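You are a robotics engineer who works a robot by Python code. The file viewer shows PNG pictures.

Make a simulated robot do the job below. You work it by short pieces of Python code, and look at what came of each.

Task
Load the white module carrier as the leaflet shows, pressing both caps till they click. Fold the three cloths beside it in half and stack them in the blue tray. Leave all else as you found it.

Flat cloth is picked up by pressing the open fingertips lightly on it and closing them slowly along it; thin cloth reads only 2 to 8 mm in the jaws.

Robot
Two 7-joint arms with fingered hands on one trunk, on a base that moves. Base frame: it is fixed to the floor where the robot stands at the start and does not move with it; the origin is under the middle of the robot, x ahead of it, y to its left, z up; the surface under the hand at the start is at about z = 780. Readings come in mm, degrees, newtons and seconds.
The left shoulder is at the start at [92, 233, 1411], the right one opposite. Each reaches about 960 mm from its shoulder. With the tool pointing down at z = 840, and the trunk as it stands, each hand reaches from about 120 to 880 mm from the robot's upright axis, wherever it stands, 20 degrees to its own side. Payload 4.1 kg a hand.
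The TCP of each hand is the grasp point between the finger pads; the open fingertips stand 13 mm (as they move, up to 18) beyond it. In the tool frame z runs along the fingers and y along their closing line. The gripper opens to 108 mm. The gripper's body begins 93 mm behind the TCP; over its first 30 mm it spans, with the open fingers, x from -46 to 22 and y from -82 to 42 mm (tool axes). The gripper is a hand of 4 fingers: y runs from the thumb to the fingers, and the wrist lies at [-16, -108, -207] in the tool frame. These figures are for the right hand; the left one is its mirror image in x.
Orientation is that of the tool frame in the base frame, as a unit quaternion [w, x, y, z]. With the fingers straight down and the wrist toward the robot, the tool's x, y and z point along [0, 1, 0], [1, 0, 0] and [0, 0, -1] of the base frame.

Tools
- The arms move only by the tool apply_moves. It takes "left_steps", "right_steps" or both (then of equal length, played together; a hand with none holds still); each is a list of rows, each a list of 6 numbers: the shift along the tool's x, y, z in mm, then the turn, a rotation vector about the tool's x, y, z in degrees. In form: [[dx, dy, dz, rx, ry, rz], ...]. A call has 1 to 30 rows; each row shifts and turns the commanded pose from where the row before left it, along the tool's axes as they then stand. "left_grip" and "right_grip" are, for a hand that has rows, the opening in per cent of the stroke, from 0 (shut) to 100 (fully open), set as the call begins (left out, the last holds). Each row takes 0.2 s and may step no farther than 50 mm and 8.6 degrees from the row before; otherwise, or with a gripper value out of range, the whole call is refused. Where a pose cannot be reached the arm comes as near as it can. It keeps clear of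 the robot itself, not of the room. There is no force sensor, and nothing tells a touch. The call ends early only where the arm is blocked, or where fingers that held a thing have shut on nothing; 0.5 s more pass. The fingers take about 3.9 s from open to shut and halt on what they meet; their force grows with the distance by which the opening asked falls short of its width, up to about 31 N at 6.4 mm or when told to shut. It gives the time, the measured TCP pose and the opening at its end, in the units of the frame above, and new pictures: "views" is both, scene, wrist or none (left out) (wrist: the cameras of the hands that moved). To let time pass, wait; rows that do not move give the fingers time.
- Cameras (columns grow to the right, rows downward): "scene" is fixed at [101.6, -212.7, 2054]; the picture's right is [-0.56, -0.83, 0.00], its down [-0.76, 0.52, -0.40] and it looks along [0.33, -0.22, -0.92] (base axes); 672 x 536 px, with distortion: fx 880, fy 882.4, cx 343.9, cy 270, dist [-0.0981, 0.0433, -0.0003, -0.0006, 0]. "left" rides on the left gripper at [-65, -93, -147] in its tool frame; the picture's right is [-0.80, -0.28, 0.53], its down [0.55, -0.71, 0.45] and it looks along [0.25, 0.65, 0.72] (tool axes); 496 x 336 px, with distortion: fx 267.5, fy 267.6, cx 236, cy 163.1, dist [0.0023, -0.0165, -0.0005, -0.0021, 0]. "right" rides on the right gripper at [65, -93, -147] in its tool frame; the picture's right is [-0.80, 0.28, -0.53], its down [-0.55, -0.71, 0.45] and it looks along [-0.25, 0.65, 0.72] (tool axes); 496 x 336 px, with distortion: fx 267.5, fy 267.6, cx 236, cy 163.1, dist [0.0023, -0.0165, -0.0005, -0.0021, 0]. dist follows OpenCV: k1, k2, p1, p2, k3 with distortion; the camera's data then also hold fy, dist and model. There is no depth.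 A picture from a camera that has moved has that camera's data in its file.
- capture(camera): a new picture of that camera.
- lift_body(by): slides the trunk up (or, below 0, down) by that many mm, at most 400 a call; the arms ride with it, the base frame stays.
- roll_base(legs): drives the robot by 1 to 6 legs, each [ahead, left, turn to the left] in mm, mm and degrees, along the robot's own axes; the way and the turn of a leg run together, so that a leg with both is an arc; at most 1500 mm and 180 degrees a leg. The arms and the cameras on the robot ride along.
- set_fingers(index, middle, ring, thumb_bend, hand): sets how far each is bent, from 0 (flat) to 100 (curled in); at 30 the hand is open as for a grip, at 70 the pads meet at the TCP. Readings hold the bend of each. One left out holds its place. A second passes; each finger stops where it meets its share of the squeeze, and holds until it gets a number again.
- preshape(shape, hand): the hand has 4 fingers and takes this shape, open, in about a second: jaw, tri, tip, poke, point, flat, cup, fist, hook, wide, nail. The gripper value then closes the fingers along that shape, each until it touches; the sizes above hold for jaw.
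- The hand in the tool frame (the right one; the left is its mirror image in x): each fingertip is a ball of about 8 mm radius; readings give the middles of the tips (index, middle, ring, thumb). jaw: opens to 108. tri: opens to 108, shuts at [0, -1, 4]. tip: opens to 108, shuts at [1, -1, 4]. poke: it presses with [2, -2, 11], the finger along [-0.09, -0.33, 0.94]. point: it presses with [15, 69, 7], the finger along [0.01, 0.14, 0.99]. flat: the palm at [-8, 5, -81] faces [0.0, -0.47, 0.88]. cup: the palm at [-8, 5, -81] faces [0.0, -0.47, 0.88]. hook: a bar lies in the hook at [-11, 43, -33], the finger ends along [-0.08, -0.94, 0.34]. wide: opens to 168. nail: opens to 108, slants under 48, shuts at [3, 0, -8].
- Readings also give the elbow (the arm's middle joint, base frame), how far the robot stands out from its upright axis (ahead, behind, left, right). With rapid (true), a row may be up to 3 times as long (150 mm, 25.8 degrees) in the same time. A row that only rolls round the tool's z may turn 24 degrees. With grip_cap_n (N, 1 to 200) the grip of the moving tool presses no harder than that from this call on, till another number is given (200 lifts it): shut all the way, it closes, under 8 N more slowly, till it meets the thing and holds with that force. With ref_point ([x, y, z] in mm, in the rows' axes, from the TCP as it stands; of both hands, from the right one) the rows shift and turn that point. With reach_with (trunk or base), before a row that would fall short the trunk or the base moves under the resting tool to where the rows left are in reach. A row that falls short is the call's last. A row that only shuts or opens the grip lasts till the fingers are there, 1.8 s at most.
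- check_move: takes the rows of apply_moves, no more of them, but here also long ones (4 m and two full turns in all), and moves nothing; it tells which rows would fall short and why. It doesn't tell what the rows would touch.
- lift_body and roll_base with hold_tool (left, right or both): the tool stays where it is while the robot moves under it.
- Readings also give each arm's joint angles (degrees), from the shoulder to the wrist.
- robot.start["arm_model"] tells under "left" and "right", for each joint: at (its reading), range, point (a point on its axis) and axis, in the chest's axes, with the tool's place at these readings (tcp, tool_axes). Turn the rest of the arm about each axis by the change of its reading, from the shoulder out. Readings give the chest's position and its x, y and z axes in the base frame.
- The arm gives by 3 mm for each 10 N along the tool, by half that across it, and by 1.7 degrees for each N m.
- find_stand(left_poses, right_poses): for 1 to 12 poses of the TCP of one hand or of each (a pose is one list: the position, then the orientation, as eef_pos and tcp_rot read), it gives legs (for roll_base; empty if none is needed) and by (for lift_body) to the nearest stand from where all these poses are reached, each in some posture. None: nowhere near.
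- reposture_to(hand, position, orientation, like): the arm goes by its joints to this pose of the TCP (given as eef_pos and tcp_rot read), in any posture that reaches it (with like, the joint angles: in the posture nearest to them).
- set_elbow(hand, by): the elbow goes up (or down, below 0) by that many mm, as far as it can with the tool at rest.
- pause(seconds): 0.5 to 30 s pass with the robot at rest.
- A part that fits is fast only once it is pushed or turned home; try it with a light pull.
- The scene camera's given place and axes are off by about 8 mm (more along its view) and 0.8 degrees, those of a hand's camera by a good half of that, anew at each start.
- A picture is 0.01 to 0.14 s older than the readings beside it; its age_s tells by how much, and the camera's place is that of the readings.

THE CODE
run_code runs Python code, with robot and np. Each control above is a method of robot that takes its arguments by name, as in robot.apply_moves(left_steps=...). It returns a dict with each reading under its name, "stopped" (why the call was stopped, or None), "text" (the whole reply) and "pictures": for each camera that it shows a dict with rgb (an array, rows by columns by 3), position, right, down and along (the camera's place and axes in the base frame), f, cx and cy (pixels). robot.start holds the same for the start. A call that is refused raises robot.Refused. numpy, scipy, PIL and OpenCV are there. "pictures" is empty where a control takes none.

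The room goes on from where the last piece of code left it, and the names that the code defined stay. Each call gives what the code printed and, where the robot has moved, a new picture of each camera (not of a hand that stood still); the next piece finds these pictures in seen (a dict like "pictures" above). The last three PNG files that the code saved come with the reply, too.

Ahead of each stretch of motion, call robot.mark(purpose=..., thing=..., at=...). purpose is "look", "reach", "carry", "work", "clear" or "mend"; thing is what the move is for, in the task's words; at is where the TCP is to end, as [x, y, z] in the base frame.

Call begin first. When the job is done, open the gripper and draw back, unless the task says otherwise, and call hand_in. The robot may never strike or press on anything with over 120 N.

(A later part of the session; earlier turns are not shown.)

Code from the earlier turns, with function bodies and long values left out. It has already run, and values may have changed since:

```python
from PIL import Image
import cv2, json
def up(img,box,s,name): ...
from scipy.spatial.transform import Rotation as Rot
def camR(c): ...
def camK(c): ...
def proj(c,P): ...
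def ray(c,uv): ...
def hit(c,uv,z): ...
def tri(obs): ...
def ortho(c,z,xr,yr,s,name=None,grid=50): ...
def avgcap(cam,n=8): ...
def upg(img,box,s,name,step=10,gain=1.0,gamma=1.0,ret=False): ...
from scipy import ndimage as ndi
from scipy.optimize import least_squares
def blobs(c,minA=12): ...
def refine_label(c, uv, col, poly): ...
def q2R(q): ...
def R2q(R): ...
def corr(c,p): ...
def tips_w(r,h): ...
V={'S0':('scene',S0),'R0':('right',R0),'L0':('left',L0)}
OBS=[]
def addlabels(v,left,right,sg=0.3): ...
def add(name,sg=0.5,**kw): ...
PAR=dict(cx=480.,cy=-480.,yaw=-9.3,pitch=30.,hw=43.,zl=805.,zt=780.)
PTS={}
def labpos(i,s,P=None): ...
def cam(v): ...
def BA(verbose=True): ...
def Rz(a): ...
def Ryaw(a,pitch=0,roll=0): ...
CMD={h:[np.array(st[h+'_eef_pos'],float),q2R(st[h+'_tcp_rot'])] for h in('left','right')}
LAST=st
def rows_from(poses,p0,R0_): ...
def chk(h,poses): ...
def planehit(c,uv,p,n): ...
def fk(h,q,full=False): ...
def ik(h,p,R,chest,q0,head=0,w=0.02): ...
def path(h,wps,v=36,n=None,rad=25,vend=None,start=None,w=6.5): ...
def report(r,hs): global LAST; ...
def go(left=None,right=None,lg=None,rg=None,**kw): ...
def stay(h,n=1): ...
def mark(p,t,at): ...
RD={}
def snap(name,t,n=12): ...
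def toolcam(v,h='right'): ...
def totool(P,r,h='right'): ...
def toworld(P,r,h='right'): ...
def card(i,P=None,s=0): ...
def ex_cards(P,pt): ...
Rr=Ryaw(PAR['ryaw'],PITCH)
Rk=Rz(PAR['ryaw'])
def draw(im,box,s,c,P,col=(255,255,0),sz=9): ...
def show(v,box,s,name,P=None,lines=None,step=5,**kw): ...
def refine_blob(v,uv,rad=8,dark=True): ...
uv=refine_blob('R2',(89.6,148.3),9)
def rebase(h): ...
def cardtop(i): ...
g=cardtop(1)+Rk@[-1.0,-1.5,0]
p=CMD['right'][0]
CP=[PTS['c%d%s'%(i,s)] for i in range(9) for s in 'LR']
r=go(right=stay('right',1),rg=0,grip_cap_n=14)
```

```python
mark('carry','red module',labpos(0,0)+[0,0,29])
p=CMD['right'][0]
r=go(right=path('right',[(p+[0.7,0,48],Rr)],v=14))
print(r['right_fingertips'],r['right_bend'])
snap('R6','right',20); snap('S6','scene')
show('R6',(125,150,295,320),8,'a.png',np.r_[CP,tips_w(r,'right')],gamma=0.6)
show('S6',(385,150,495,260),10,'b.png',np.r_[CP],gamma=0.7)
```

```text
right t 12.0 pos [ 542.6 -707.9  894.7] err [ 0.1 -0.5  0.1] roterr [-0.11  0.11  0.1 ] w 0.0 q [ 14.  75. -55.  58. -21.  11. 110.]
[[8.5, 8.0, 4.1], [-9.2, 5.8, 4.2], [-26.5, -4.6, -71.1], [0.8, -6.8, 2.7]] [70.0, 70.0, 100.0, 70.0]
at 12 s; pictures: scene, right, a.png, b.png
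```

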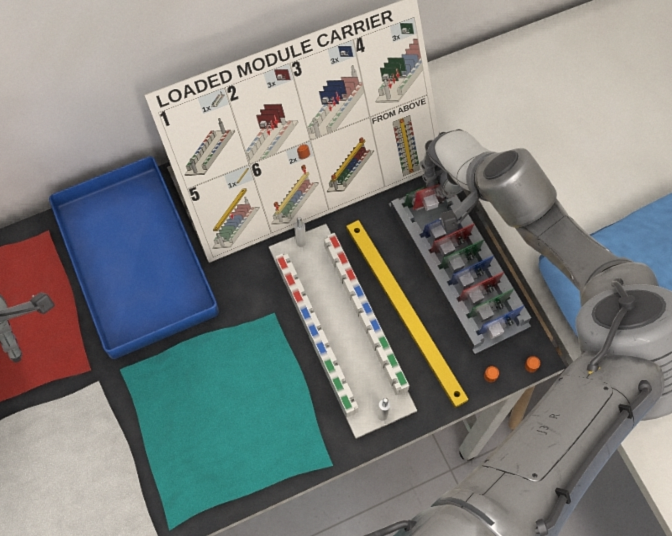

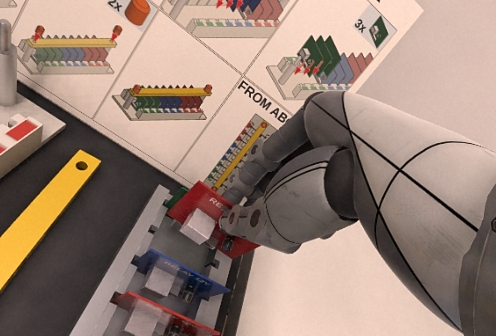

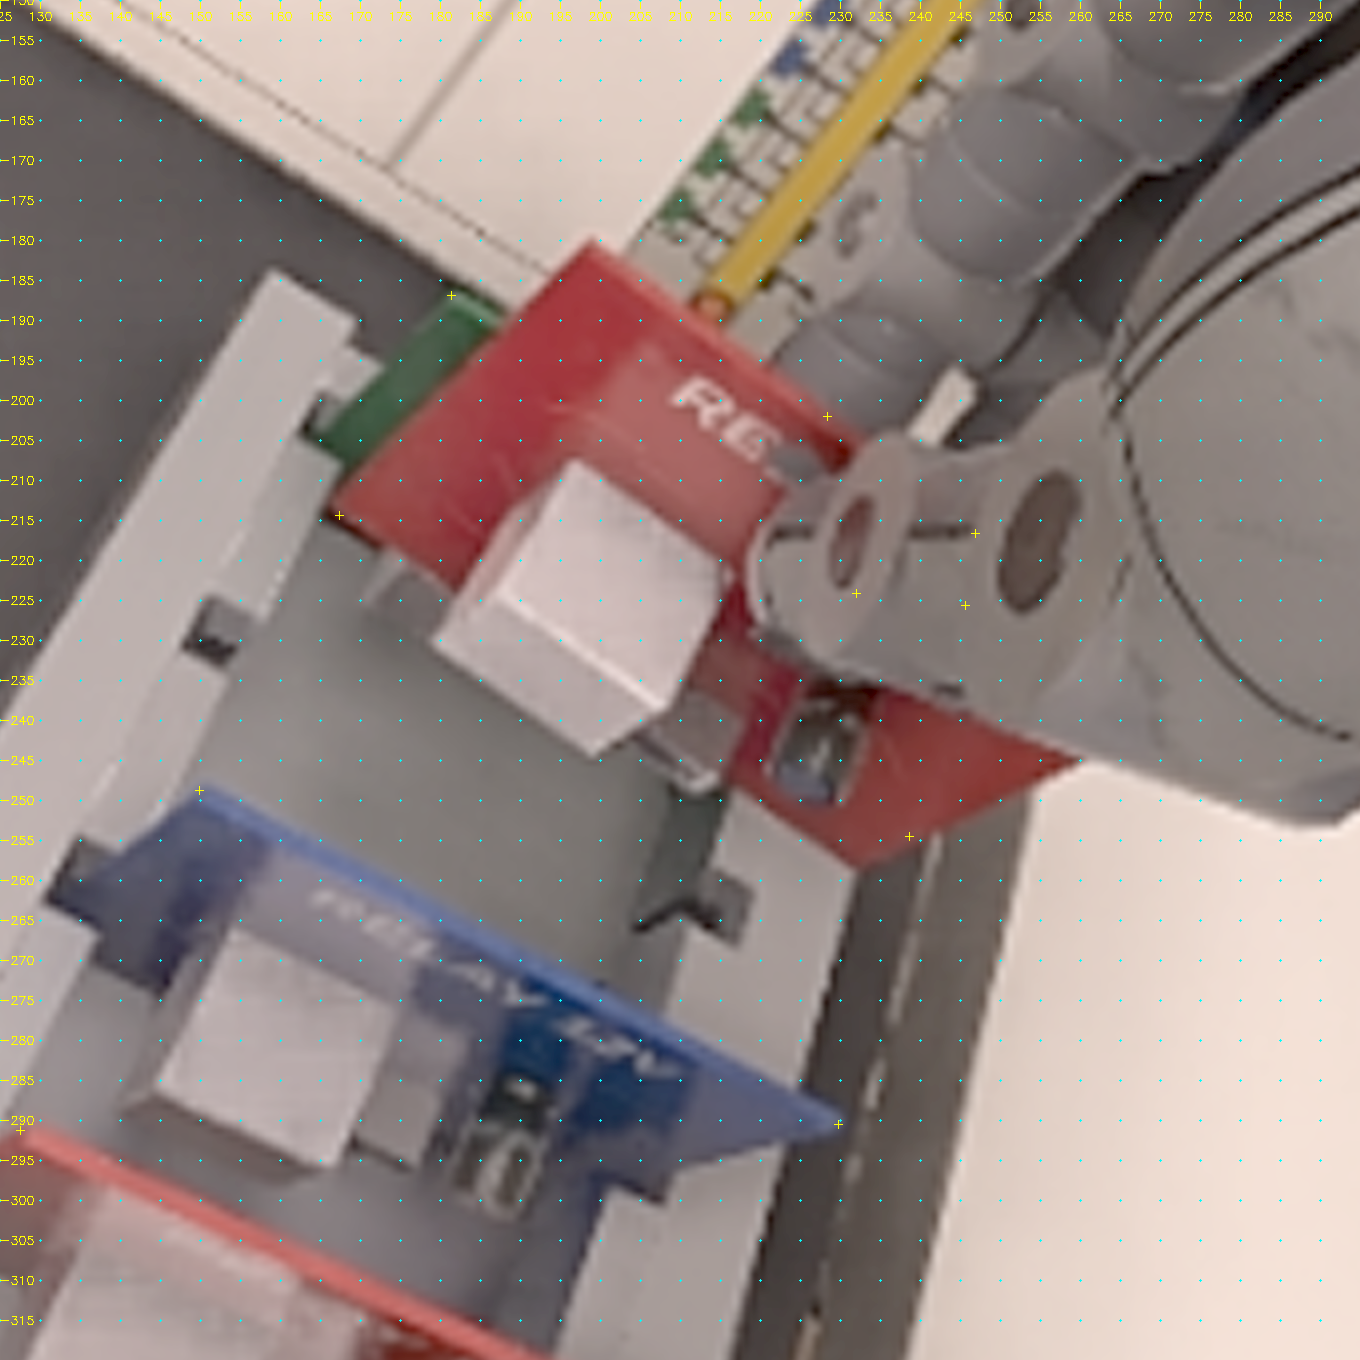

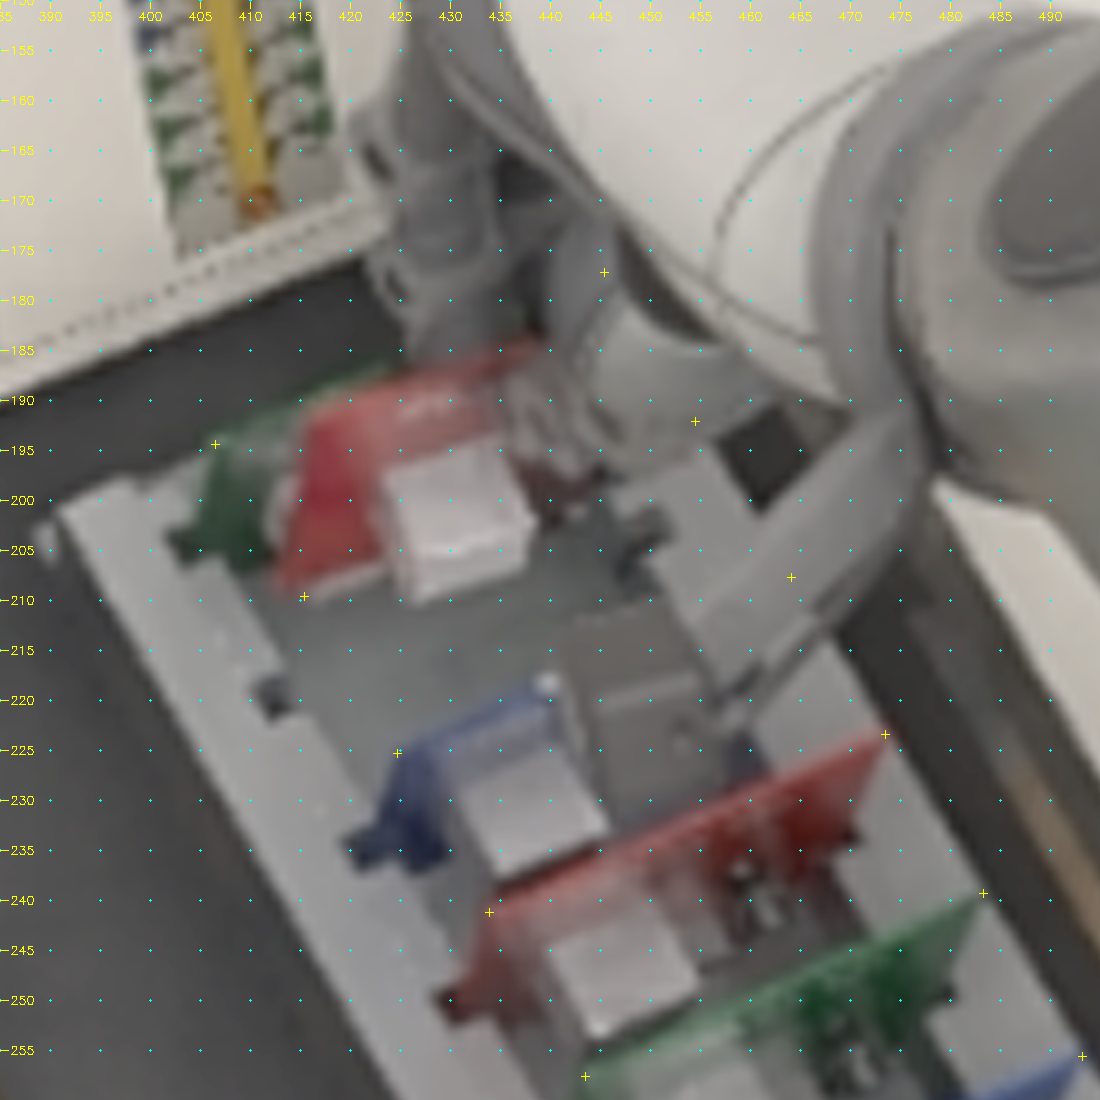

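```python
CM=dict(W=69.6,H=56.,t=2.0,cy0=22.,cy1=3.,cz0=-24.,cz1=-40.,cd=16.)
def cpts(m):
    w,H,t=m['W']/2,m['H'],m['t']/2; f=-t-m['cd']
    return dict(TLf=(t,w,0),TRf=(t,-w,0),TLn=(-t,w,0),TRn=(-t,-w,0),BLn=(-t,w,-H),BRn=(-t,-w,-H),BLf=(t,w,-H),TL=(0,w,0),TR=(0,-w,0),
      a=(-t,m['cy0'],m['cz0']),b=(-t,m['cy1'],m['cz0']),c=(f,m['cy0'],m['cz0']),d=(f,m['cy1'],m['cz0']),e=(f,m['cy0'],m['cz1']),f=(f,m['cy1'],m['cz1']))
def poseP(x,P): return np.asarray(P,float)@Rot.from_rotvec(np.radians(x[3:6])).as_matrix().T+x[:3]
def linedist(c,A,B,uv):
    a,b=proj(c,np.array([A,B])); d=(b-a)/np.linalg.norm(b-a); e=np.asarray(uv,float)-a; return e[...,0]*d[1]-e[...,1]*d[0]
add('c2L',R6=(150,248.6)); add('c2R',R6=(230.2,290.6)); add('c0L',R6=(181.3,186.2)); add('rackFL',R6=(159.3,183.3),sg=0.6); add('holeF',R6=refine_blob('R6',(81.5,166),9),sg=0.4)
BA(False)
obsH=[('R6','TLf',(199,179.7)),('R6','BLn',(166,213.2)),('R6','BRn',(232.3,258.6)),('R6','a',(197,207.3)),('R6','b',(216,220)),('R6','c',(187.2,223.8)),('R6','d',(207.8,238.2)),('R6','e',(178.8,230)),('R6','f',(199,244.8)),
 ('S6','TLf',(415.4,191)),('S6','BLn',(412.7,209.3)),('S6','a',(423.3,197.5)),('S6','e',(426.4,210.5)),('S6','b',(434.7,194.3))]
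linH=[('R6','TRn','BRn',(260,245)),('R6','TLf','TRf',(232.5,205.3))]
obsR=[('R4','a',(179.2,248)),('R4','b',(202.3,260.3)),('R4','c',(169.2,271.6)),('R4','d',(193.7,284.2)),('R4','TL',(176.6,224.7)),('R4','TR',(267.8,276.8)),
 ('R6','a',(154.2,265.6)),('R6','b',(175,276)),('R6','c',(144.6,286)),('R6','d',(166.6,296.2)),('R6','TL',(150,248.6)),('R6','TR',(230.2,290.6))]
ks=[k for k in CM if k!='t']
pin_=toworld([0,0,3.4],RD['R6'])
def f(x):
    m=dict(CM); m.update(zip(ks,x[12:])); P=cpts(m); r=[]
    for v,k,uv in obsH: r+=list((proj(cam(v),poseP(x[:6],P[k]))-uv)/(0.4 if v[0]=='R' else 0.6))
    for v,a,b,uv in linH: r.append(linedist(cam(v),poseP(x[:6],P[a]),poseP(x[:6],P[b]),uv)/0.4)
    for v,k,uv in obsR: r+=list((proj(cam(v),poseP(x[6:12],P[k]))-uv)/0.4)
    r+=list((x[6:9]-cardtop(2))/0.3); r+=[x[9]/0.2,x[10]/0.7,(x[11]-PAR['ryaw'])/0.3]
    r.append((m['W']-PAR['cw'])/0.15)
    n=poseP(x[:6],[1,0,0])-x[:3]; r.append((pin_-x[:3])@n/1.5)
    return r
x0=np.r_[cardtop(1)+[0,0,48],0,0,-12,cardtop(2),0,0,-8,[CM[k] for k in ks]]
s=least_squares(f,x0); sd=np.sqrt(np.diag(np.linalg.inv(s.jac.T@s.jac)))
print(s.x[:6],sd[:6],s.x[6:12]); print(dict(zip(ks,s.x[12:].round(2))),sd[12:]); print(np.round(s.fun,1))
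print('in tool',totool(s.x[:3],RD['R6']))
CM.update(zip(ks,s.x[12:])); xh=s.x[:6]
```

```text
[ 545.62 -706.59  895.51    0.85    0.09  -13.06] [0.58 0.38 0.83 0.53 0.87 0.37] [ 513.74 -702.1   848.18   -0.02   -1.51   -8.09]
{'W': np.float64(69.56), 'H': np.float64(54.47), 'cy0': np.float64(21.64), 'cy1': np.float64(3.39), 'cz0': np.float64(-23.45), 'cz1': np.float64(-37.49), 'cd': np.float64(15.99)} [0.13 1.31 0.19 0.21 0.46 0.83 0.15]
[-1.1  0.5 -0.6 -1.   0.1  0.6 -0.7 -1.1  0.1  1.8  0.6 -0.3  0.8 -0.4  0.3  1.3 -0.5 -1.8  1.4  0.6  1.2  0.4 -0.2 -0.3 -0.  -0.2 -0.9 -1.1 -0.7 -0.3  0.
 -0.3  0.1  0.4 -0.5 -1.   0.5 -0.6  0.9  0.2  0.4 -0.8  0.7  0.6 -0.5  0.5 -0.3  1.1 -1.1  1.7  0.1 -0.6 -0.7 -0.7  0.4  0.  -0.2 -0.1 -2.2 -0.4  0.  -1.6]
in tool [ 1.72  2.87 -0.55]
at 12 s; pictures: none, as the robot has not moved
```

```python
def inhand(x,r,h='right'):
    Rt=q2R(r[h+'_tcp_rot']); return totool(x[:3],r,h), Rt.T@Rot.from_rotvec(np.radians(x[3:6])).as_matrix()
def tcp_for(ih,p,R):
    Rt=R@ih[1].T; return np.asarray(p)-Rt@ih[0],Rt
def rebase(h,rot=True):
    CMD[h]=[np.array(LAST[h+'_eef_pos'],float),q2R(LAST[h+'_tcp_rot']) if rot else CMD[h][1]]
IH=inhand(xh,RD['R6'])
rebase('right')
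p,R=tcp_for(IH,labpos(0,0)+[0,0,CM['H']+7],Rz(PAR['yaw'])); print(p)
p0=CMD['right'][0]
r=go(right=path('right',[(p0+[4,30,10],None),(p+[-2,-10,20],R),(p,R)],v=30,rad=30))
print(r['right_fingertips'],r['right_bend'])
snap('R7','right',20); snap('S7','scene')
def cardlines(x,m=None):
    P=cpts(m or CM); return [poseP(x,[P[k] for k in ks_]) for ks_ in (['TRf','TLf','BLf'],['TLn','BLn','BRn','TRn'],['b','a','c','d','b'],['c','e','f','d'])]
def fromhand(ih,r,h='right'):
    Rt=q2R(r[h+'_tcp_rot']); return np.r_[toworld(ih[0],r,h),np.degrees(Rot.from_matrix(Rt@ih[1]).as_rotvec())]
x7=fromhand(IH,r); print(x7)
LP=[labpos(i,s_) for i in range(9) for s_ in(1,-1)]
show('R7',(115,120,295,300),7.5,'a.png',LP+[PTS['pinF']],cardlines(x7),step=10,gamma=0.8)
show('S7',(265,200,365,300),10,'b.png',LP,cardlines(x7),step=10,gamma=0.8)
```

```text
[ 590.77 -504.34  875.52]
right t 14.7 pos [ 590.1 -503.3  875.7] err [-0.67  1.04  0.18] roterr [ 0.09  0.07 -0.13] w 0.0 q [ 40.  74. -94.  85. -18. -20. 123.]
[[9.4, 6.8, 4.5], [-10.5, 6.6, 3.4], [-26.5, -4.6, -71.1], [0.8, -6.8, 2.7]] [70.0, 70.0, 100.0, 70.0]
[ 593.04 -501.82  876.49    0.06    0.09   -9.92]
at 15 s; pictures: scene, right, a.png, b.png
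```

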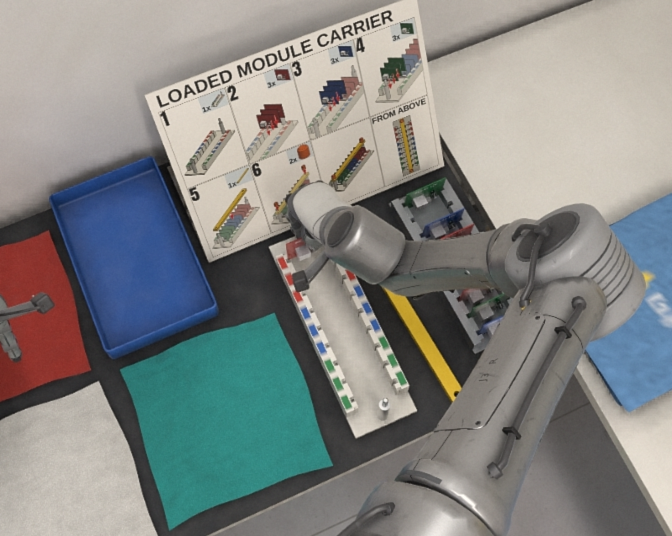

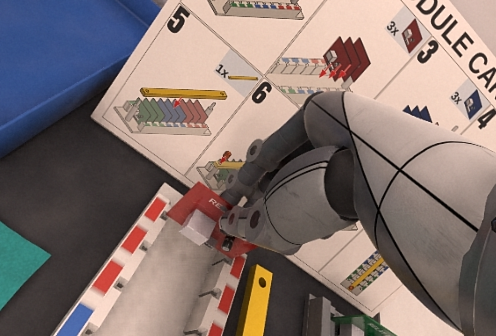

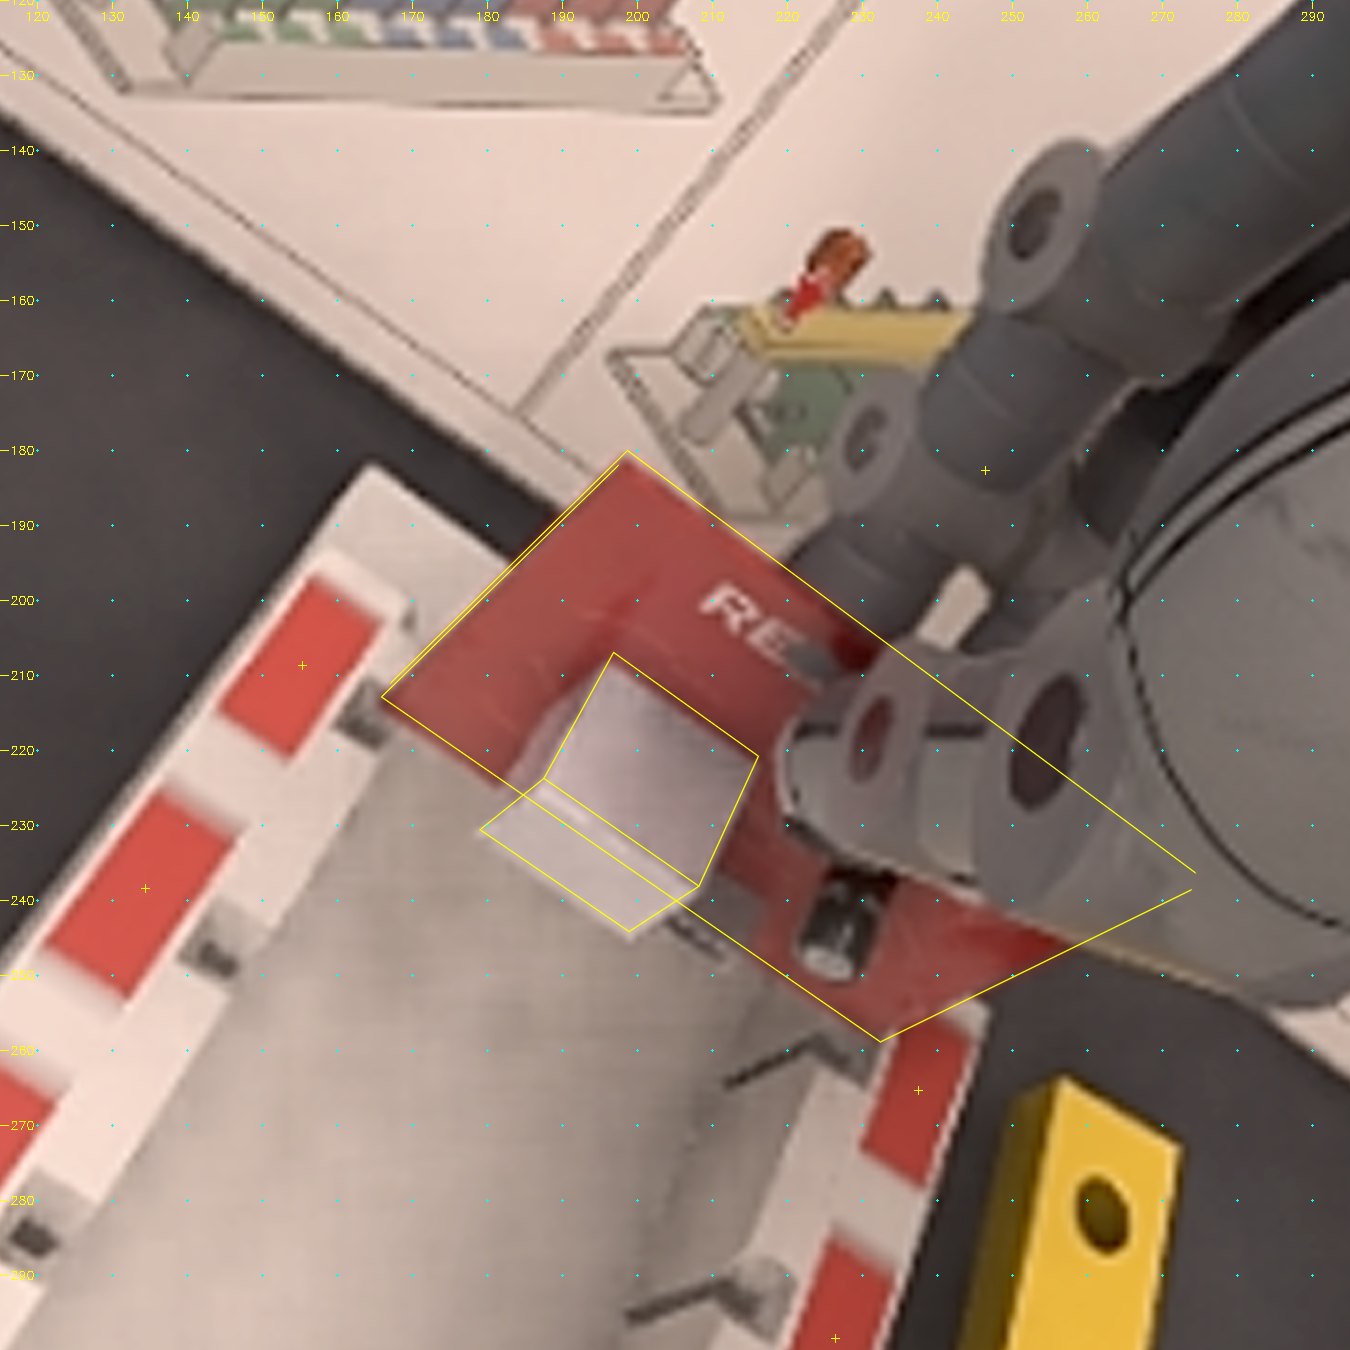

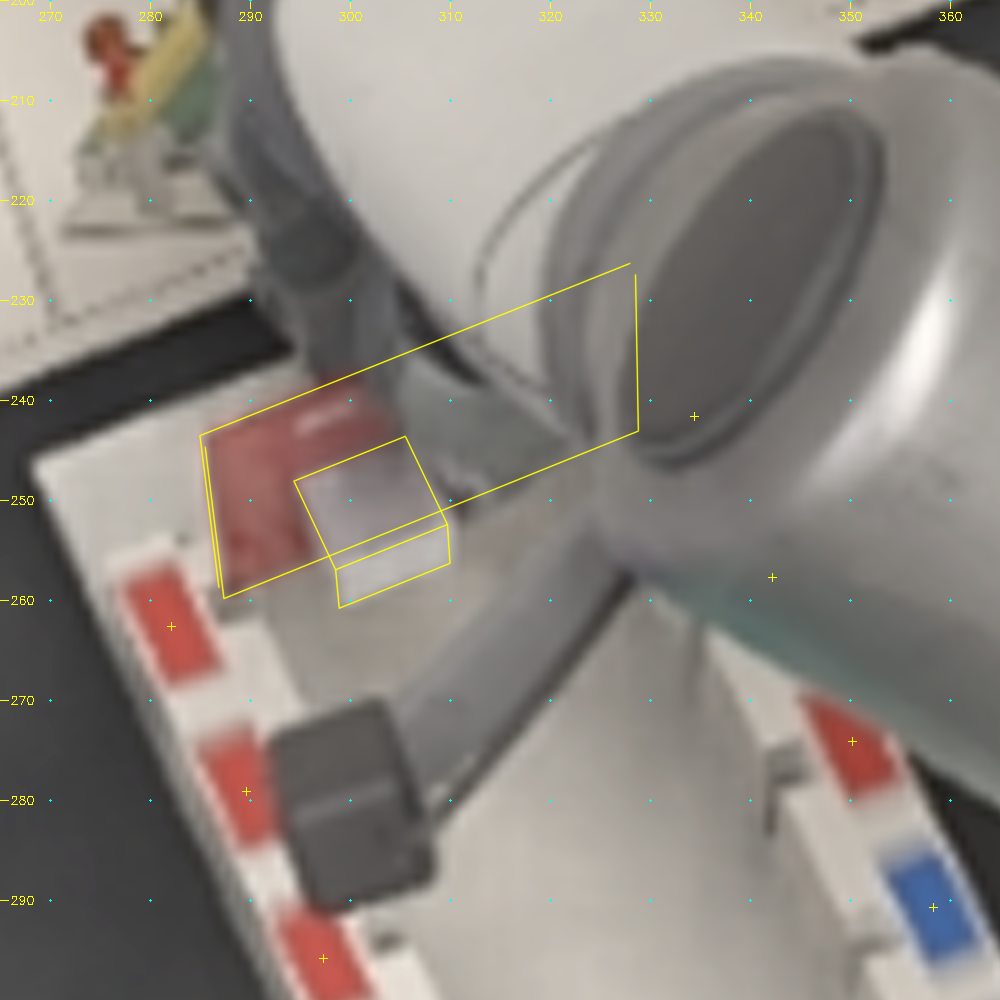

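```python
def autolabels(v,skip=(),hl=13.5,hwid=6.5,tol=3.0):
    c=cam(v); out=[]; Rc=Rz(PAR['yaw']); H_,W_=c['rgb'].shape[:2]; im=c['rgb'].astype(float)
    for i in range(9):
        for s_ in (1,-1):
            if (i,s_) in skip: continue
            p=labpos(i,s_); g=np.stack(np.meshgrid(np.arange(-hl,hl+.01,.5),np.arange(-hwid,hwid+.01,.5),indexing='ij'),-1)
            uv=proj(c,p+np.concatenate([g,np.zeros(g.shape[:2]+(1,))],-1)@Rc.T)
            if uv[...,0].min()<1 or uv[...,1].min()<1 or uv[...,0].max()>W_-2 or uv[...,1].max()>H_-2: continue
            px=cv2.remap(im.astype(np.float32),uv[...,0].astype(np.float32),uv[...,1].astype(np.float32),cv2.INTER_LINEAR)
            r_,g_,b_=px[...,0],px[...,1],px[...,2]
            ch=[r_-g_,b_-r_,g_-r_][i//3]
            lo,hi=np.percentile(ch,20),np.percentile(ch,85)
            if hi-lo<30: continue
            w=np.clip(((ch-lo)/(hi-lo)-0.3)/0.4,0,1); A=w.sum()*0.25
            cx_,cy_=(w[...,None]*g).sum((0,1))/w.sum(); sx,sy=np.sqrt((w[...,None]*(g-[cx_,cy_])**2).sum((0,1))/w.sum())
            ok=abs(A-LABA)<0.14*LABA and abs(sy-2.72)<0.3 and abs(sx-5.75)<0.45 and max(abs(cx_),abs(cy_))<tol
            out.append((i,s_,round(cx_,2),round(cy_,2),round(A),round(sx,2),round(sy,2),ok,proj(c,p+Rc@[cx_,cy_,0])))
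    return out
LABA=185
for o in autolabels('R7'): print(o[:8])
EDG=[('TLf','TRf',.04,.28),('TLf','BLf',.08,.92),('BLn','BRn',.04,.2),('BLn','BRn',.84,.96),('BRn','TRn',.08,.55),('a','b',.2,.9),('e','f',.1,.9),('b','d',.4,.9),('d','f',.2,.8),('c','e',.2,.8)]
def edgefit(v,x0,pin=None,edges=EDG,name=None,rng=(5,3,2),m=None,prior=(6,6,3,4,6,8)):
    c=cam(v); P=cpts(m or CM); im=cv2.cvtColor(c['rgb'].astype(np.float32)/255,cv2.COLOR_RGB2Lab); im[...,0]*=0.8
    x=np.array(x0,float)
    for R_ in rng:
        ob=[]
        for a,b,t0_,t1_ in edges:
            A,B=poseP(x,P[a]),poseP(x,P[b]); ua,ub=proj(c,np.array([A,B])); L=np.linalg.norm(ub-ua); d=(ub-ua)/L; n=np.array([d[1],-d[0]])
            k=max(2,int(L*(t1_-t0_)/5))
            for t in t0_+(np.arange(k)+.5)/k*(t1_-t0_):
                u=proj(c,A+(B-A)*t); ss=np.arange(-R_-1,R_+1.01,.25); G=u+ss[:,None,None]*n+np.arange(-2,2.1,1)[None,:,None]*d
                if G.min()<0 or G[...,1].max()>334: continue
                pr=cv2.remap(im,G[...,0].astype(np.float32),G[...,1].astype(np.float32),cv2.INTER_CUBIC).mean(1)
                gr=np.linalg.norm(pr[6:]-pr[:-6],axis=1); s2=ss[3:-3]; j=np.argmax(gr*np.exp(-0.5*(s2/(R_*1.2))**2))
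                if gr[j]<4: continue
                w=np.clip(gr-0.6*gr[j],0,None)*(np.abs(s2-s2[j])<1.3); ob.append((a,b,u+n*(w@s2/w.sum())))
        def f(x):
            r=[linedist(c,poseP(x,P[a]),poseP(x,P[b]),u)/0.4 for a,b,u in ob]
            if pin is not None:
                l=(pin[0]-x[:3])@Rot.from_rotvec(np.radians(x[3:6])).as_matrix(); r.append((l[0]-pin[1])/0.4)
            return np.r_[r,(x-x0)/np.array(prior)]
        s=least_squares(f,x,loss='cauchy',f_scale=1.5); x=s.x
    e=s.fun[:len(ob)]*0.4
    print('edgefit n',len(ob),'inl',(np.abs(e)<0.8).sum(),'med',np.median(np.abs(e)).round(2))
    return x
def slotrel(x,i):
    P=cpts(CM); Rc=Rz(PAR['yaw']); H=CM['H']; w=CM['W']/2
    return (poseP(x,[[0,w,-H],[0,-w,-H],[0,0,0]])-labpos(i,0))@Rc
def uselabels(v,**kw):
    OBS[:]=[o for o in OBS if not(o[0]==v and not isinstance(o[1],str))]
    L=[o for o in autolabels(v,**kw) if o[7]]
    for o in L: OBS.append((v,('lab',o[0],o[1]),o[8],0.3))
    print([(o[0],o[1],float(o[2]),float(o[3])) for o in L])
uselabels('R7')
add('holeF',R7=refine_blob('R7',(262,282),9),sg=0.4); add('barFL',R7=(256.5,263)); add('barFR',R7=(273,273)); add('baseFL',R7=(164.3,181.3)); add('leaf56',R7=(184.2,175.2))
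BA()
pinoff=((toworld([0,0,3.4],RD['R6'])-xh[:3])@Rot.from_rotvec(np.radians(xh[3:6])).as_matrix())[0]; print('pinoff',pinoff)
x7=edgefit('R7',fromhand(IH,RD['R7']),pin=(toworld([0,0,3.4],RD['R7']),-2.0)); print(x7,slotrel(x7,0),totool(x7[:3],RD['R7']))
show('R7',(115,120,295,300),7.5,'a.png',LP+[PTS['pinF']],cardlines(x7),step=10,gamma=0.8)
```

```text
(0, 1, np.float64(-0.21), np.float64(0.09), 186, np.float64(5.59), np.float64(2.77), np.True_)
(0, -1, np.float64(0.64), np.float64(0.35), 196, np.float64(6.35), np.float64(2.88), np.False_)
(1, 1, np.float64(-0.39), np.float64(0.04), 182, np.float64(5.41), np.float64(2.8), np.True_)
(1, -1, np.float64(-0.44), np.float64(-0.01), 180, np.float64(5.43), np.float64(2.76), np.True_)
(2, 1, np.float64(-0.37), np.float64(0.0), 184, np.float64(5.44), np.float64(2.8), np.True_)
[(0, 1, -0.21, 0.09), (1, 1, -0.39, 0.04), (1, -1, -0.44, -0.01), (2, 1, -0.37, 0.0)]
S0 rms 0.27 []
R0 rms 0.21 []
L0 rms 0.4 []
R1 rms 0.39 []
S1 rms 0.33 []
R2 rms 0.09 []
R3 rms 0.17 []
R6 rms 0.17 []
R7 rms 0.08 []
{'scene': array([ 9.68, -1.8 , -0.44, -0.19, -0.41,  0.14]), 'right': array([-1.  ,  0.5 , -4.49,  0.26,  0.  , -0.44]), 'left': array([ 0.04, -0.05,  0.86,  0.04, -0.06,  0.02])}
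sd [4.32 3.5  2.11 0.15 0.18 0.1  0.87 0.88 1.83 0.14 0.13 0.12 1.55 1.52 2.11 0.22 0.24 0.2 ]
{'cx': (475.51, 1.18), 'cy': (-482.0, 0.83), 'yaw': (-10.02, 0.11), 'pitch': (30.0, 0.02), 'hw': (44.04, 0.08), 'zl': (814.78, 1.63), 'zt': (780.52, 1.99), 'rx': (454.29, 1.25), 'ry': (-693.74, 1.0), 'ryaw': (-7.93, 0.19), 'zc': (848.09, 1.79), 'cw': (69.56, 0.37)}
pinoff -2.329748231266513
edgefit n 31 inl 31 med 0.16
[ 592.92 -501.98  876.57    0.61    0.66   -8.78] [[ -2.34  36.04   7.67]
 [ -0.84 -33.49   6.99]
 [ -0.91   0.76  61.79]] [ 1.54  2.77 -0.64]
at 15 s; pictures: a.png
```

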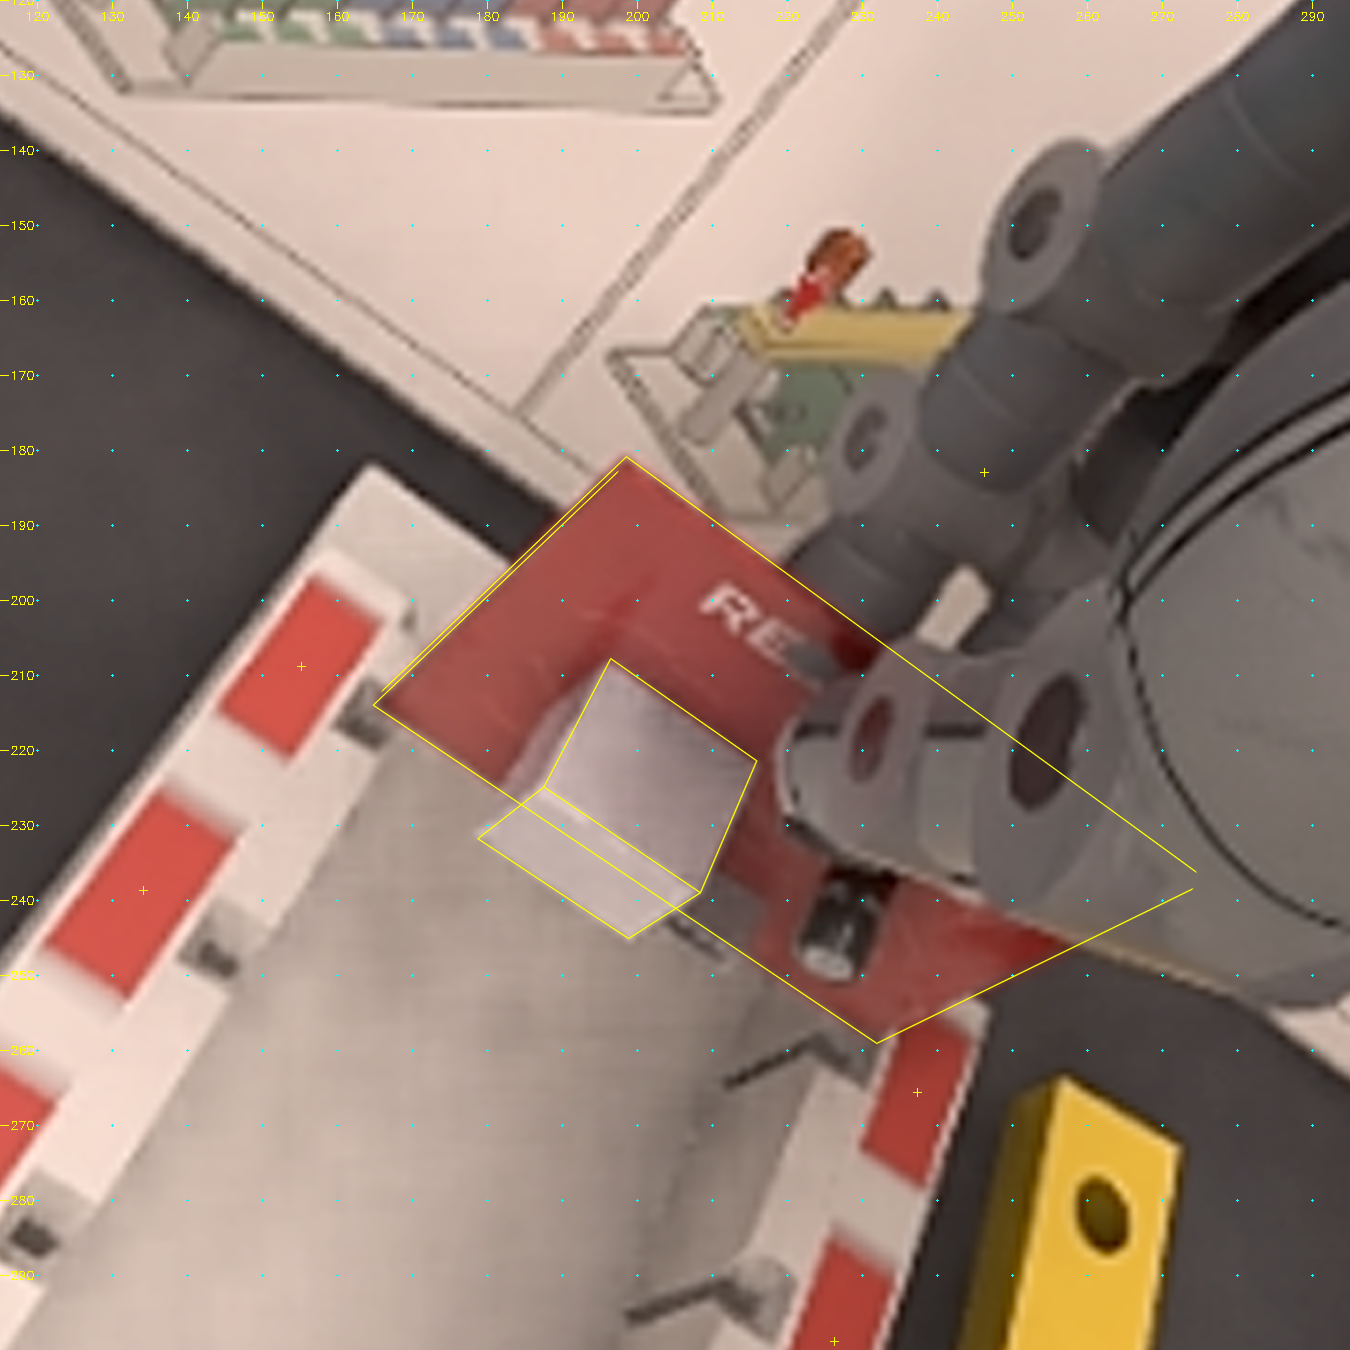

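```python
def orthoC(v,org,yaw,ur,vr,s,name=None,grid=10,gamma=1.0):
    c=cam(v); us=np.arange(ur[1],ur[0],-1/s); vs=np.arange(vr[1],vr[0],-1/s); U,W=np.meshgrid(us,vs,indexing='ij')
    uv=proj(c,np.asarray(org)+np.stack([U,W,0*U],-1)@Rz(yaw).T).astype(np.float32)
    im=cv2.remap(c['rgb'],uv[...,0],uv[...,1],cv2.INTER_CUBIC)
    if gamma!=1: im=(255*(im/255.)**gamma).astype(np.uint8)
    if grid:
        for a in np.arange(np.ceil(ur[0]/grid)*grid,ur[1],grid):
            r_=int(round((ur[1]-a)*s)); cv2.putText(im,str(int(a)),(2,r_+4),0,0.4,(255,255,0),1)
            for b in np.arange(np.ceil(vr[0]/grid)*grid,vr[1],grid): cv2.drawMarker(im,(int(round((vr[1]-b)*s)),r_),(0,255,255),0,5,1)
        for b in np.arange(np.ceil(vr[0]/grid)*grid,vr[1],grid): cv2.putText(im,str(int(b)),(int((vr[1]-b)*s)-10,12),0,0.4,(255,255,0),1)
    if name: Image.fromarray(im).save(name)
    return im
orthoC('R7',labpos(1,0),PAR['yaw'],(-45,45),(-60,60),10,'a.png',5);
```

```text
at 15 s; pictures: a.png
```

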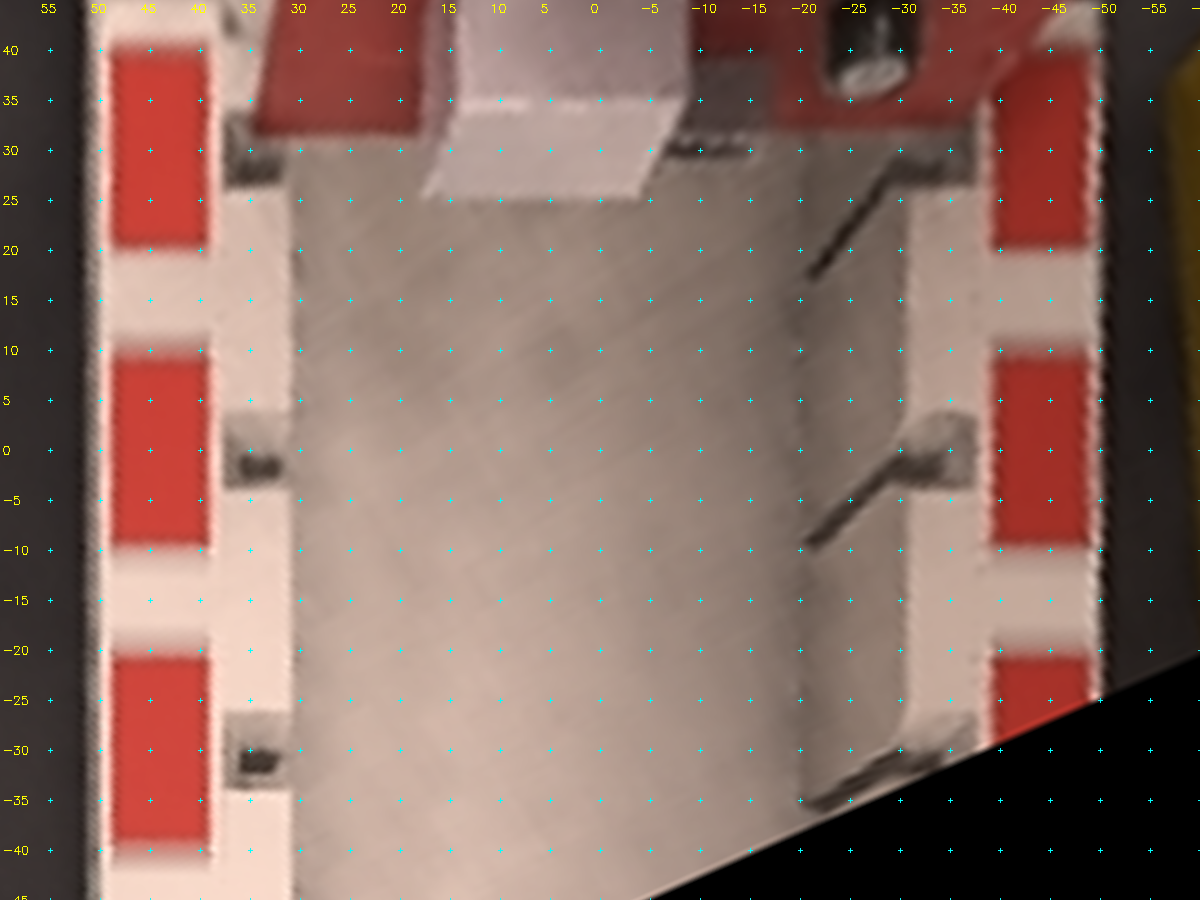

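```python
IH=inhand(x7,RD['R7']); rebase('right')
mark('work','red module',labpos(0,0)+[0,0,35])
pa,R=tcp_for(IH,labpos(0,0)+[0,0,CM['H']+2],Rz(PAR['yaw'])); pb=pa+[0,0,-16]
r=go(right=path('right',[(pa,R),(pb,R)],v=5,rad=2))
print(r['right_fingertips'])
snap('R8','right',20)
x8=fromhand(IH,r); print(slotrel(x8,0))
print([o[:4] for o in autolabels('R8') if o[7]])
show('R8',(115,120,295,300),7.5,'a.png',LP+[PTS['pinF']],cardlines(x8),step=10,gamma=0.8)
```

```text
right t 16.8 pos [ 590.4 -505.1  854.3] err [-0.44 -0.95 -0.07] roterr [-0.19  0.06 -0.07] w 0.0 q [ 37.  72. -91.  82. -20. -21. 124.]
[[9.4, 6.8, 4.5], [-9.9, 4.8, 4.4], [-26.5, -4.6, -71.1], [0.8, -6.8, 2.7]]
[[ -0.15  33.83 -14.02]
 [ -0.05 -35.72 -14.09]
 [ -0.28  -1.01  40.41]]
[(0, 1, np.float64(0.12), np.float64(-0.18)), (0, -1, np.float64(0.39), np.float64(-0.01)), (1, 1, np.float64(-0.02), np.float64(-0.24)), (1, -1, np.float64(-0.13), np.float64(-0.3)), (2, 1, np.float64(-0.07), np.float64(-0.27))]
at 17 s; pictures: scene, right, a.png
```

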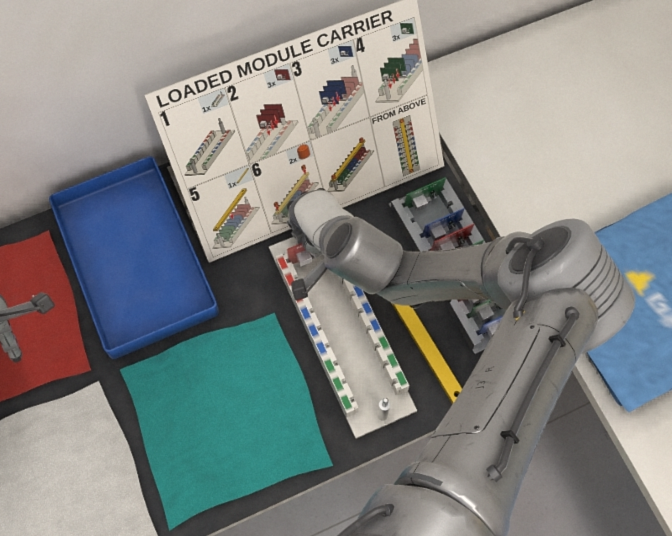

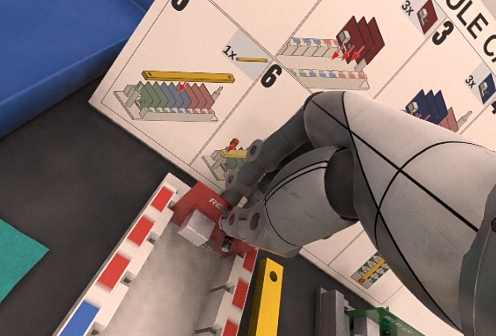

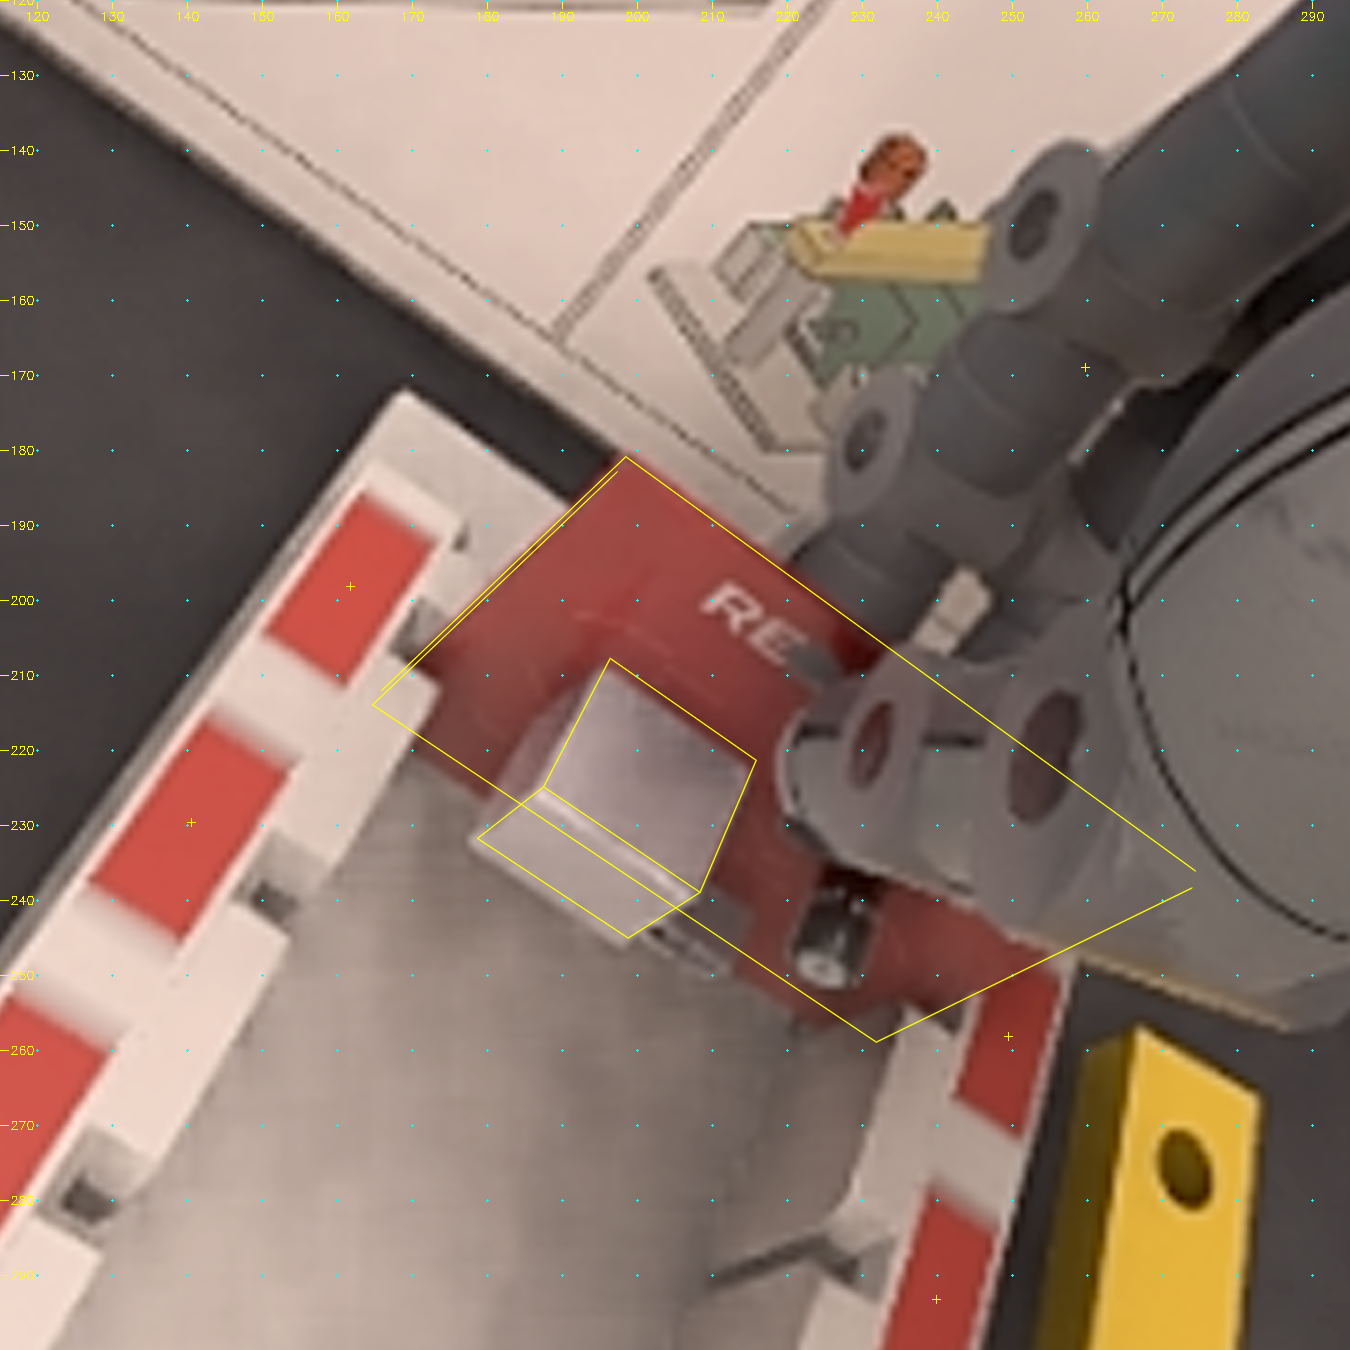

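```python
Rc=Rz(PAR['yaw']); rebase('right'); p,R=CMD['right']
p1=p+Rc@[0,0.6,-6.5]
r=go(right=[(p+Rc@[0,0.4,-3.5],R),(p1,R)])
mark('clear','red module',p1+[0,0,30])
p2=p1+Rc@[-1.5,0,0.5]
r=go(right=[(p1+Rc@[-0.7,0,0.2],R),(p2,R),(p2,R)],rg=11.2)
print(r['right_fingertips'])
snap('R9','right',12)
x9=np.r_[labpos(0,0)+[0,0,CM['H']-24],0,0,PAR['yaw']]
print([o[:4] for o in autolabels('R9') if o[7]])
show('R9',(115,120,295,300),7.5,'a.png',LP+[PTS['pinF']],cardlines(x9),step=10,gamma=0.8)
```

```text
right t 17.7 pos [ 590.  -506.6  850.3] err [-0.5  -2.09  2.5 ] roterr [-0.39  0.23  0.59] w 0.0 q [ 36.  71. -90.  81. -21. -21. 125.]
right t 19.5 pos [ 589.9 -503.3  848. ] err [ 0.87  0.95 -0.3 ] roterr [ 0.08 -0.09 -0.01] w 14.6 q [ 36.  71. -91.  81. -21. -21. 124.]
[[9.2, 12.9, 3.5], [-8.4, 16.3, 3.8], [-26.6, -8.0, -59.9], [0.3, -15.1, 3.7]]
[(1, 1, np.float64(-0.43), np.float64(2.55)), (1, -1, np.float64(2.3), np.float64(2.43)), (2, 1, np.float64(-0.49), np.float64(2.06))]
at 20 s; pictures: scene, right, a.png
```

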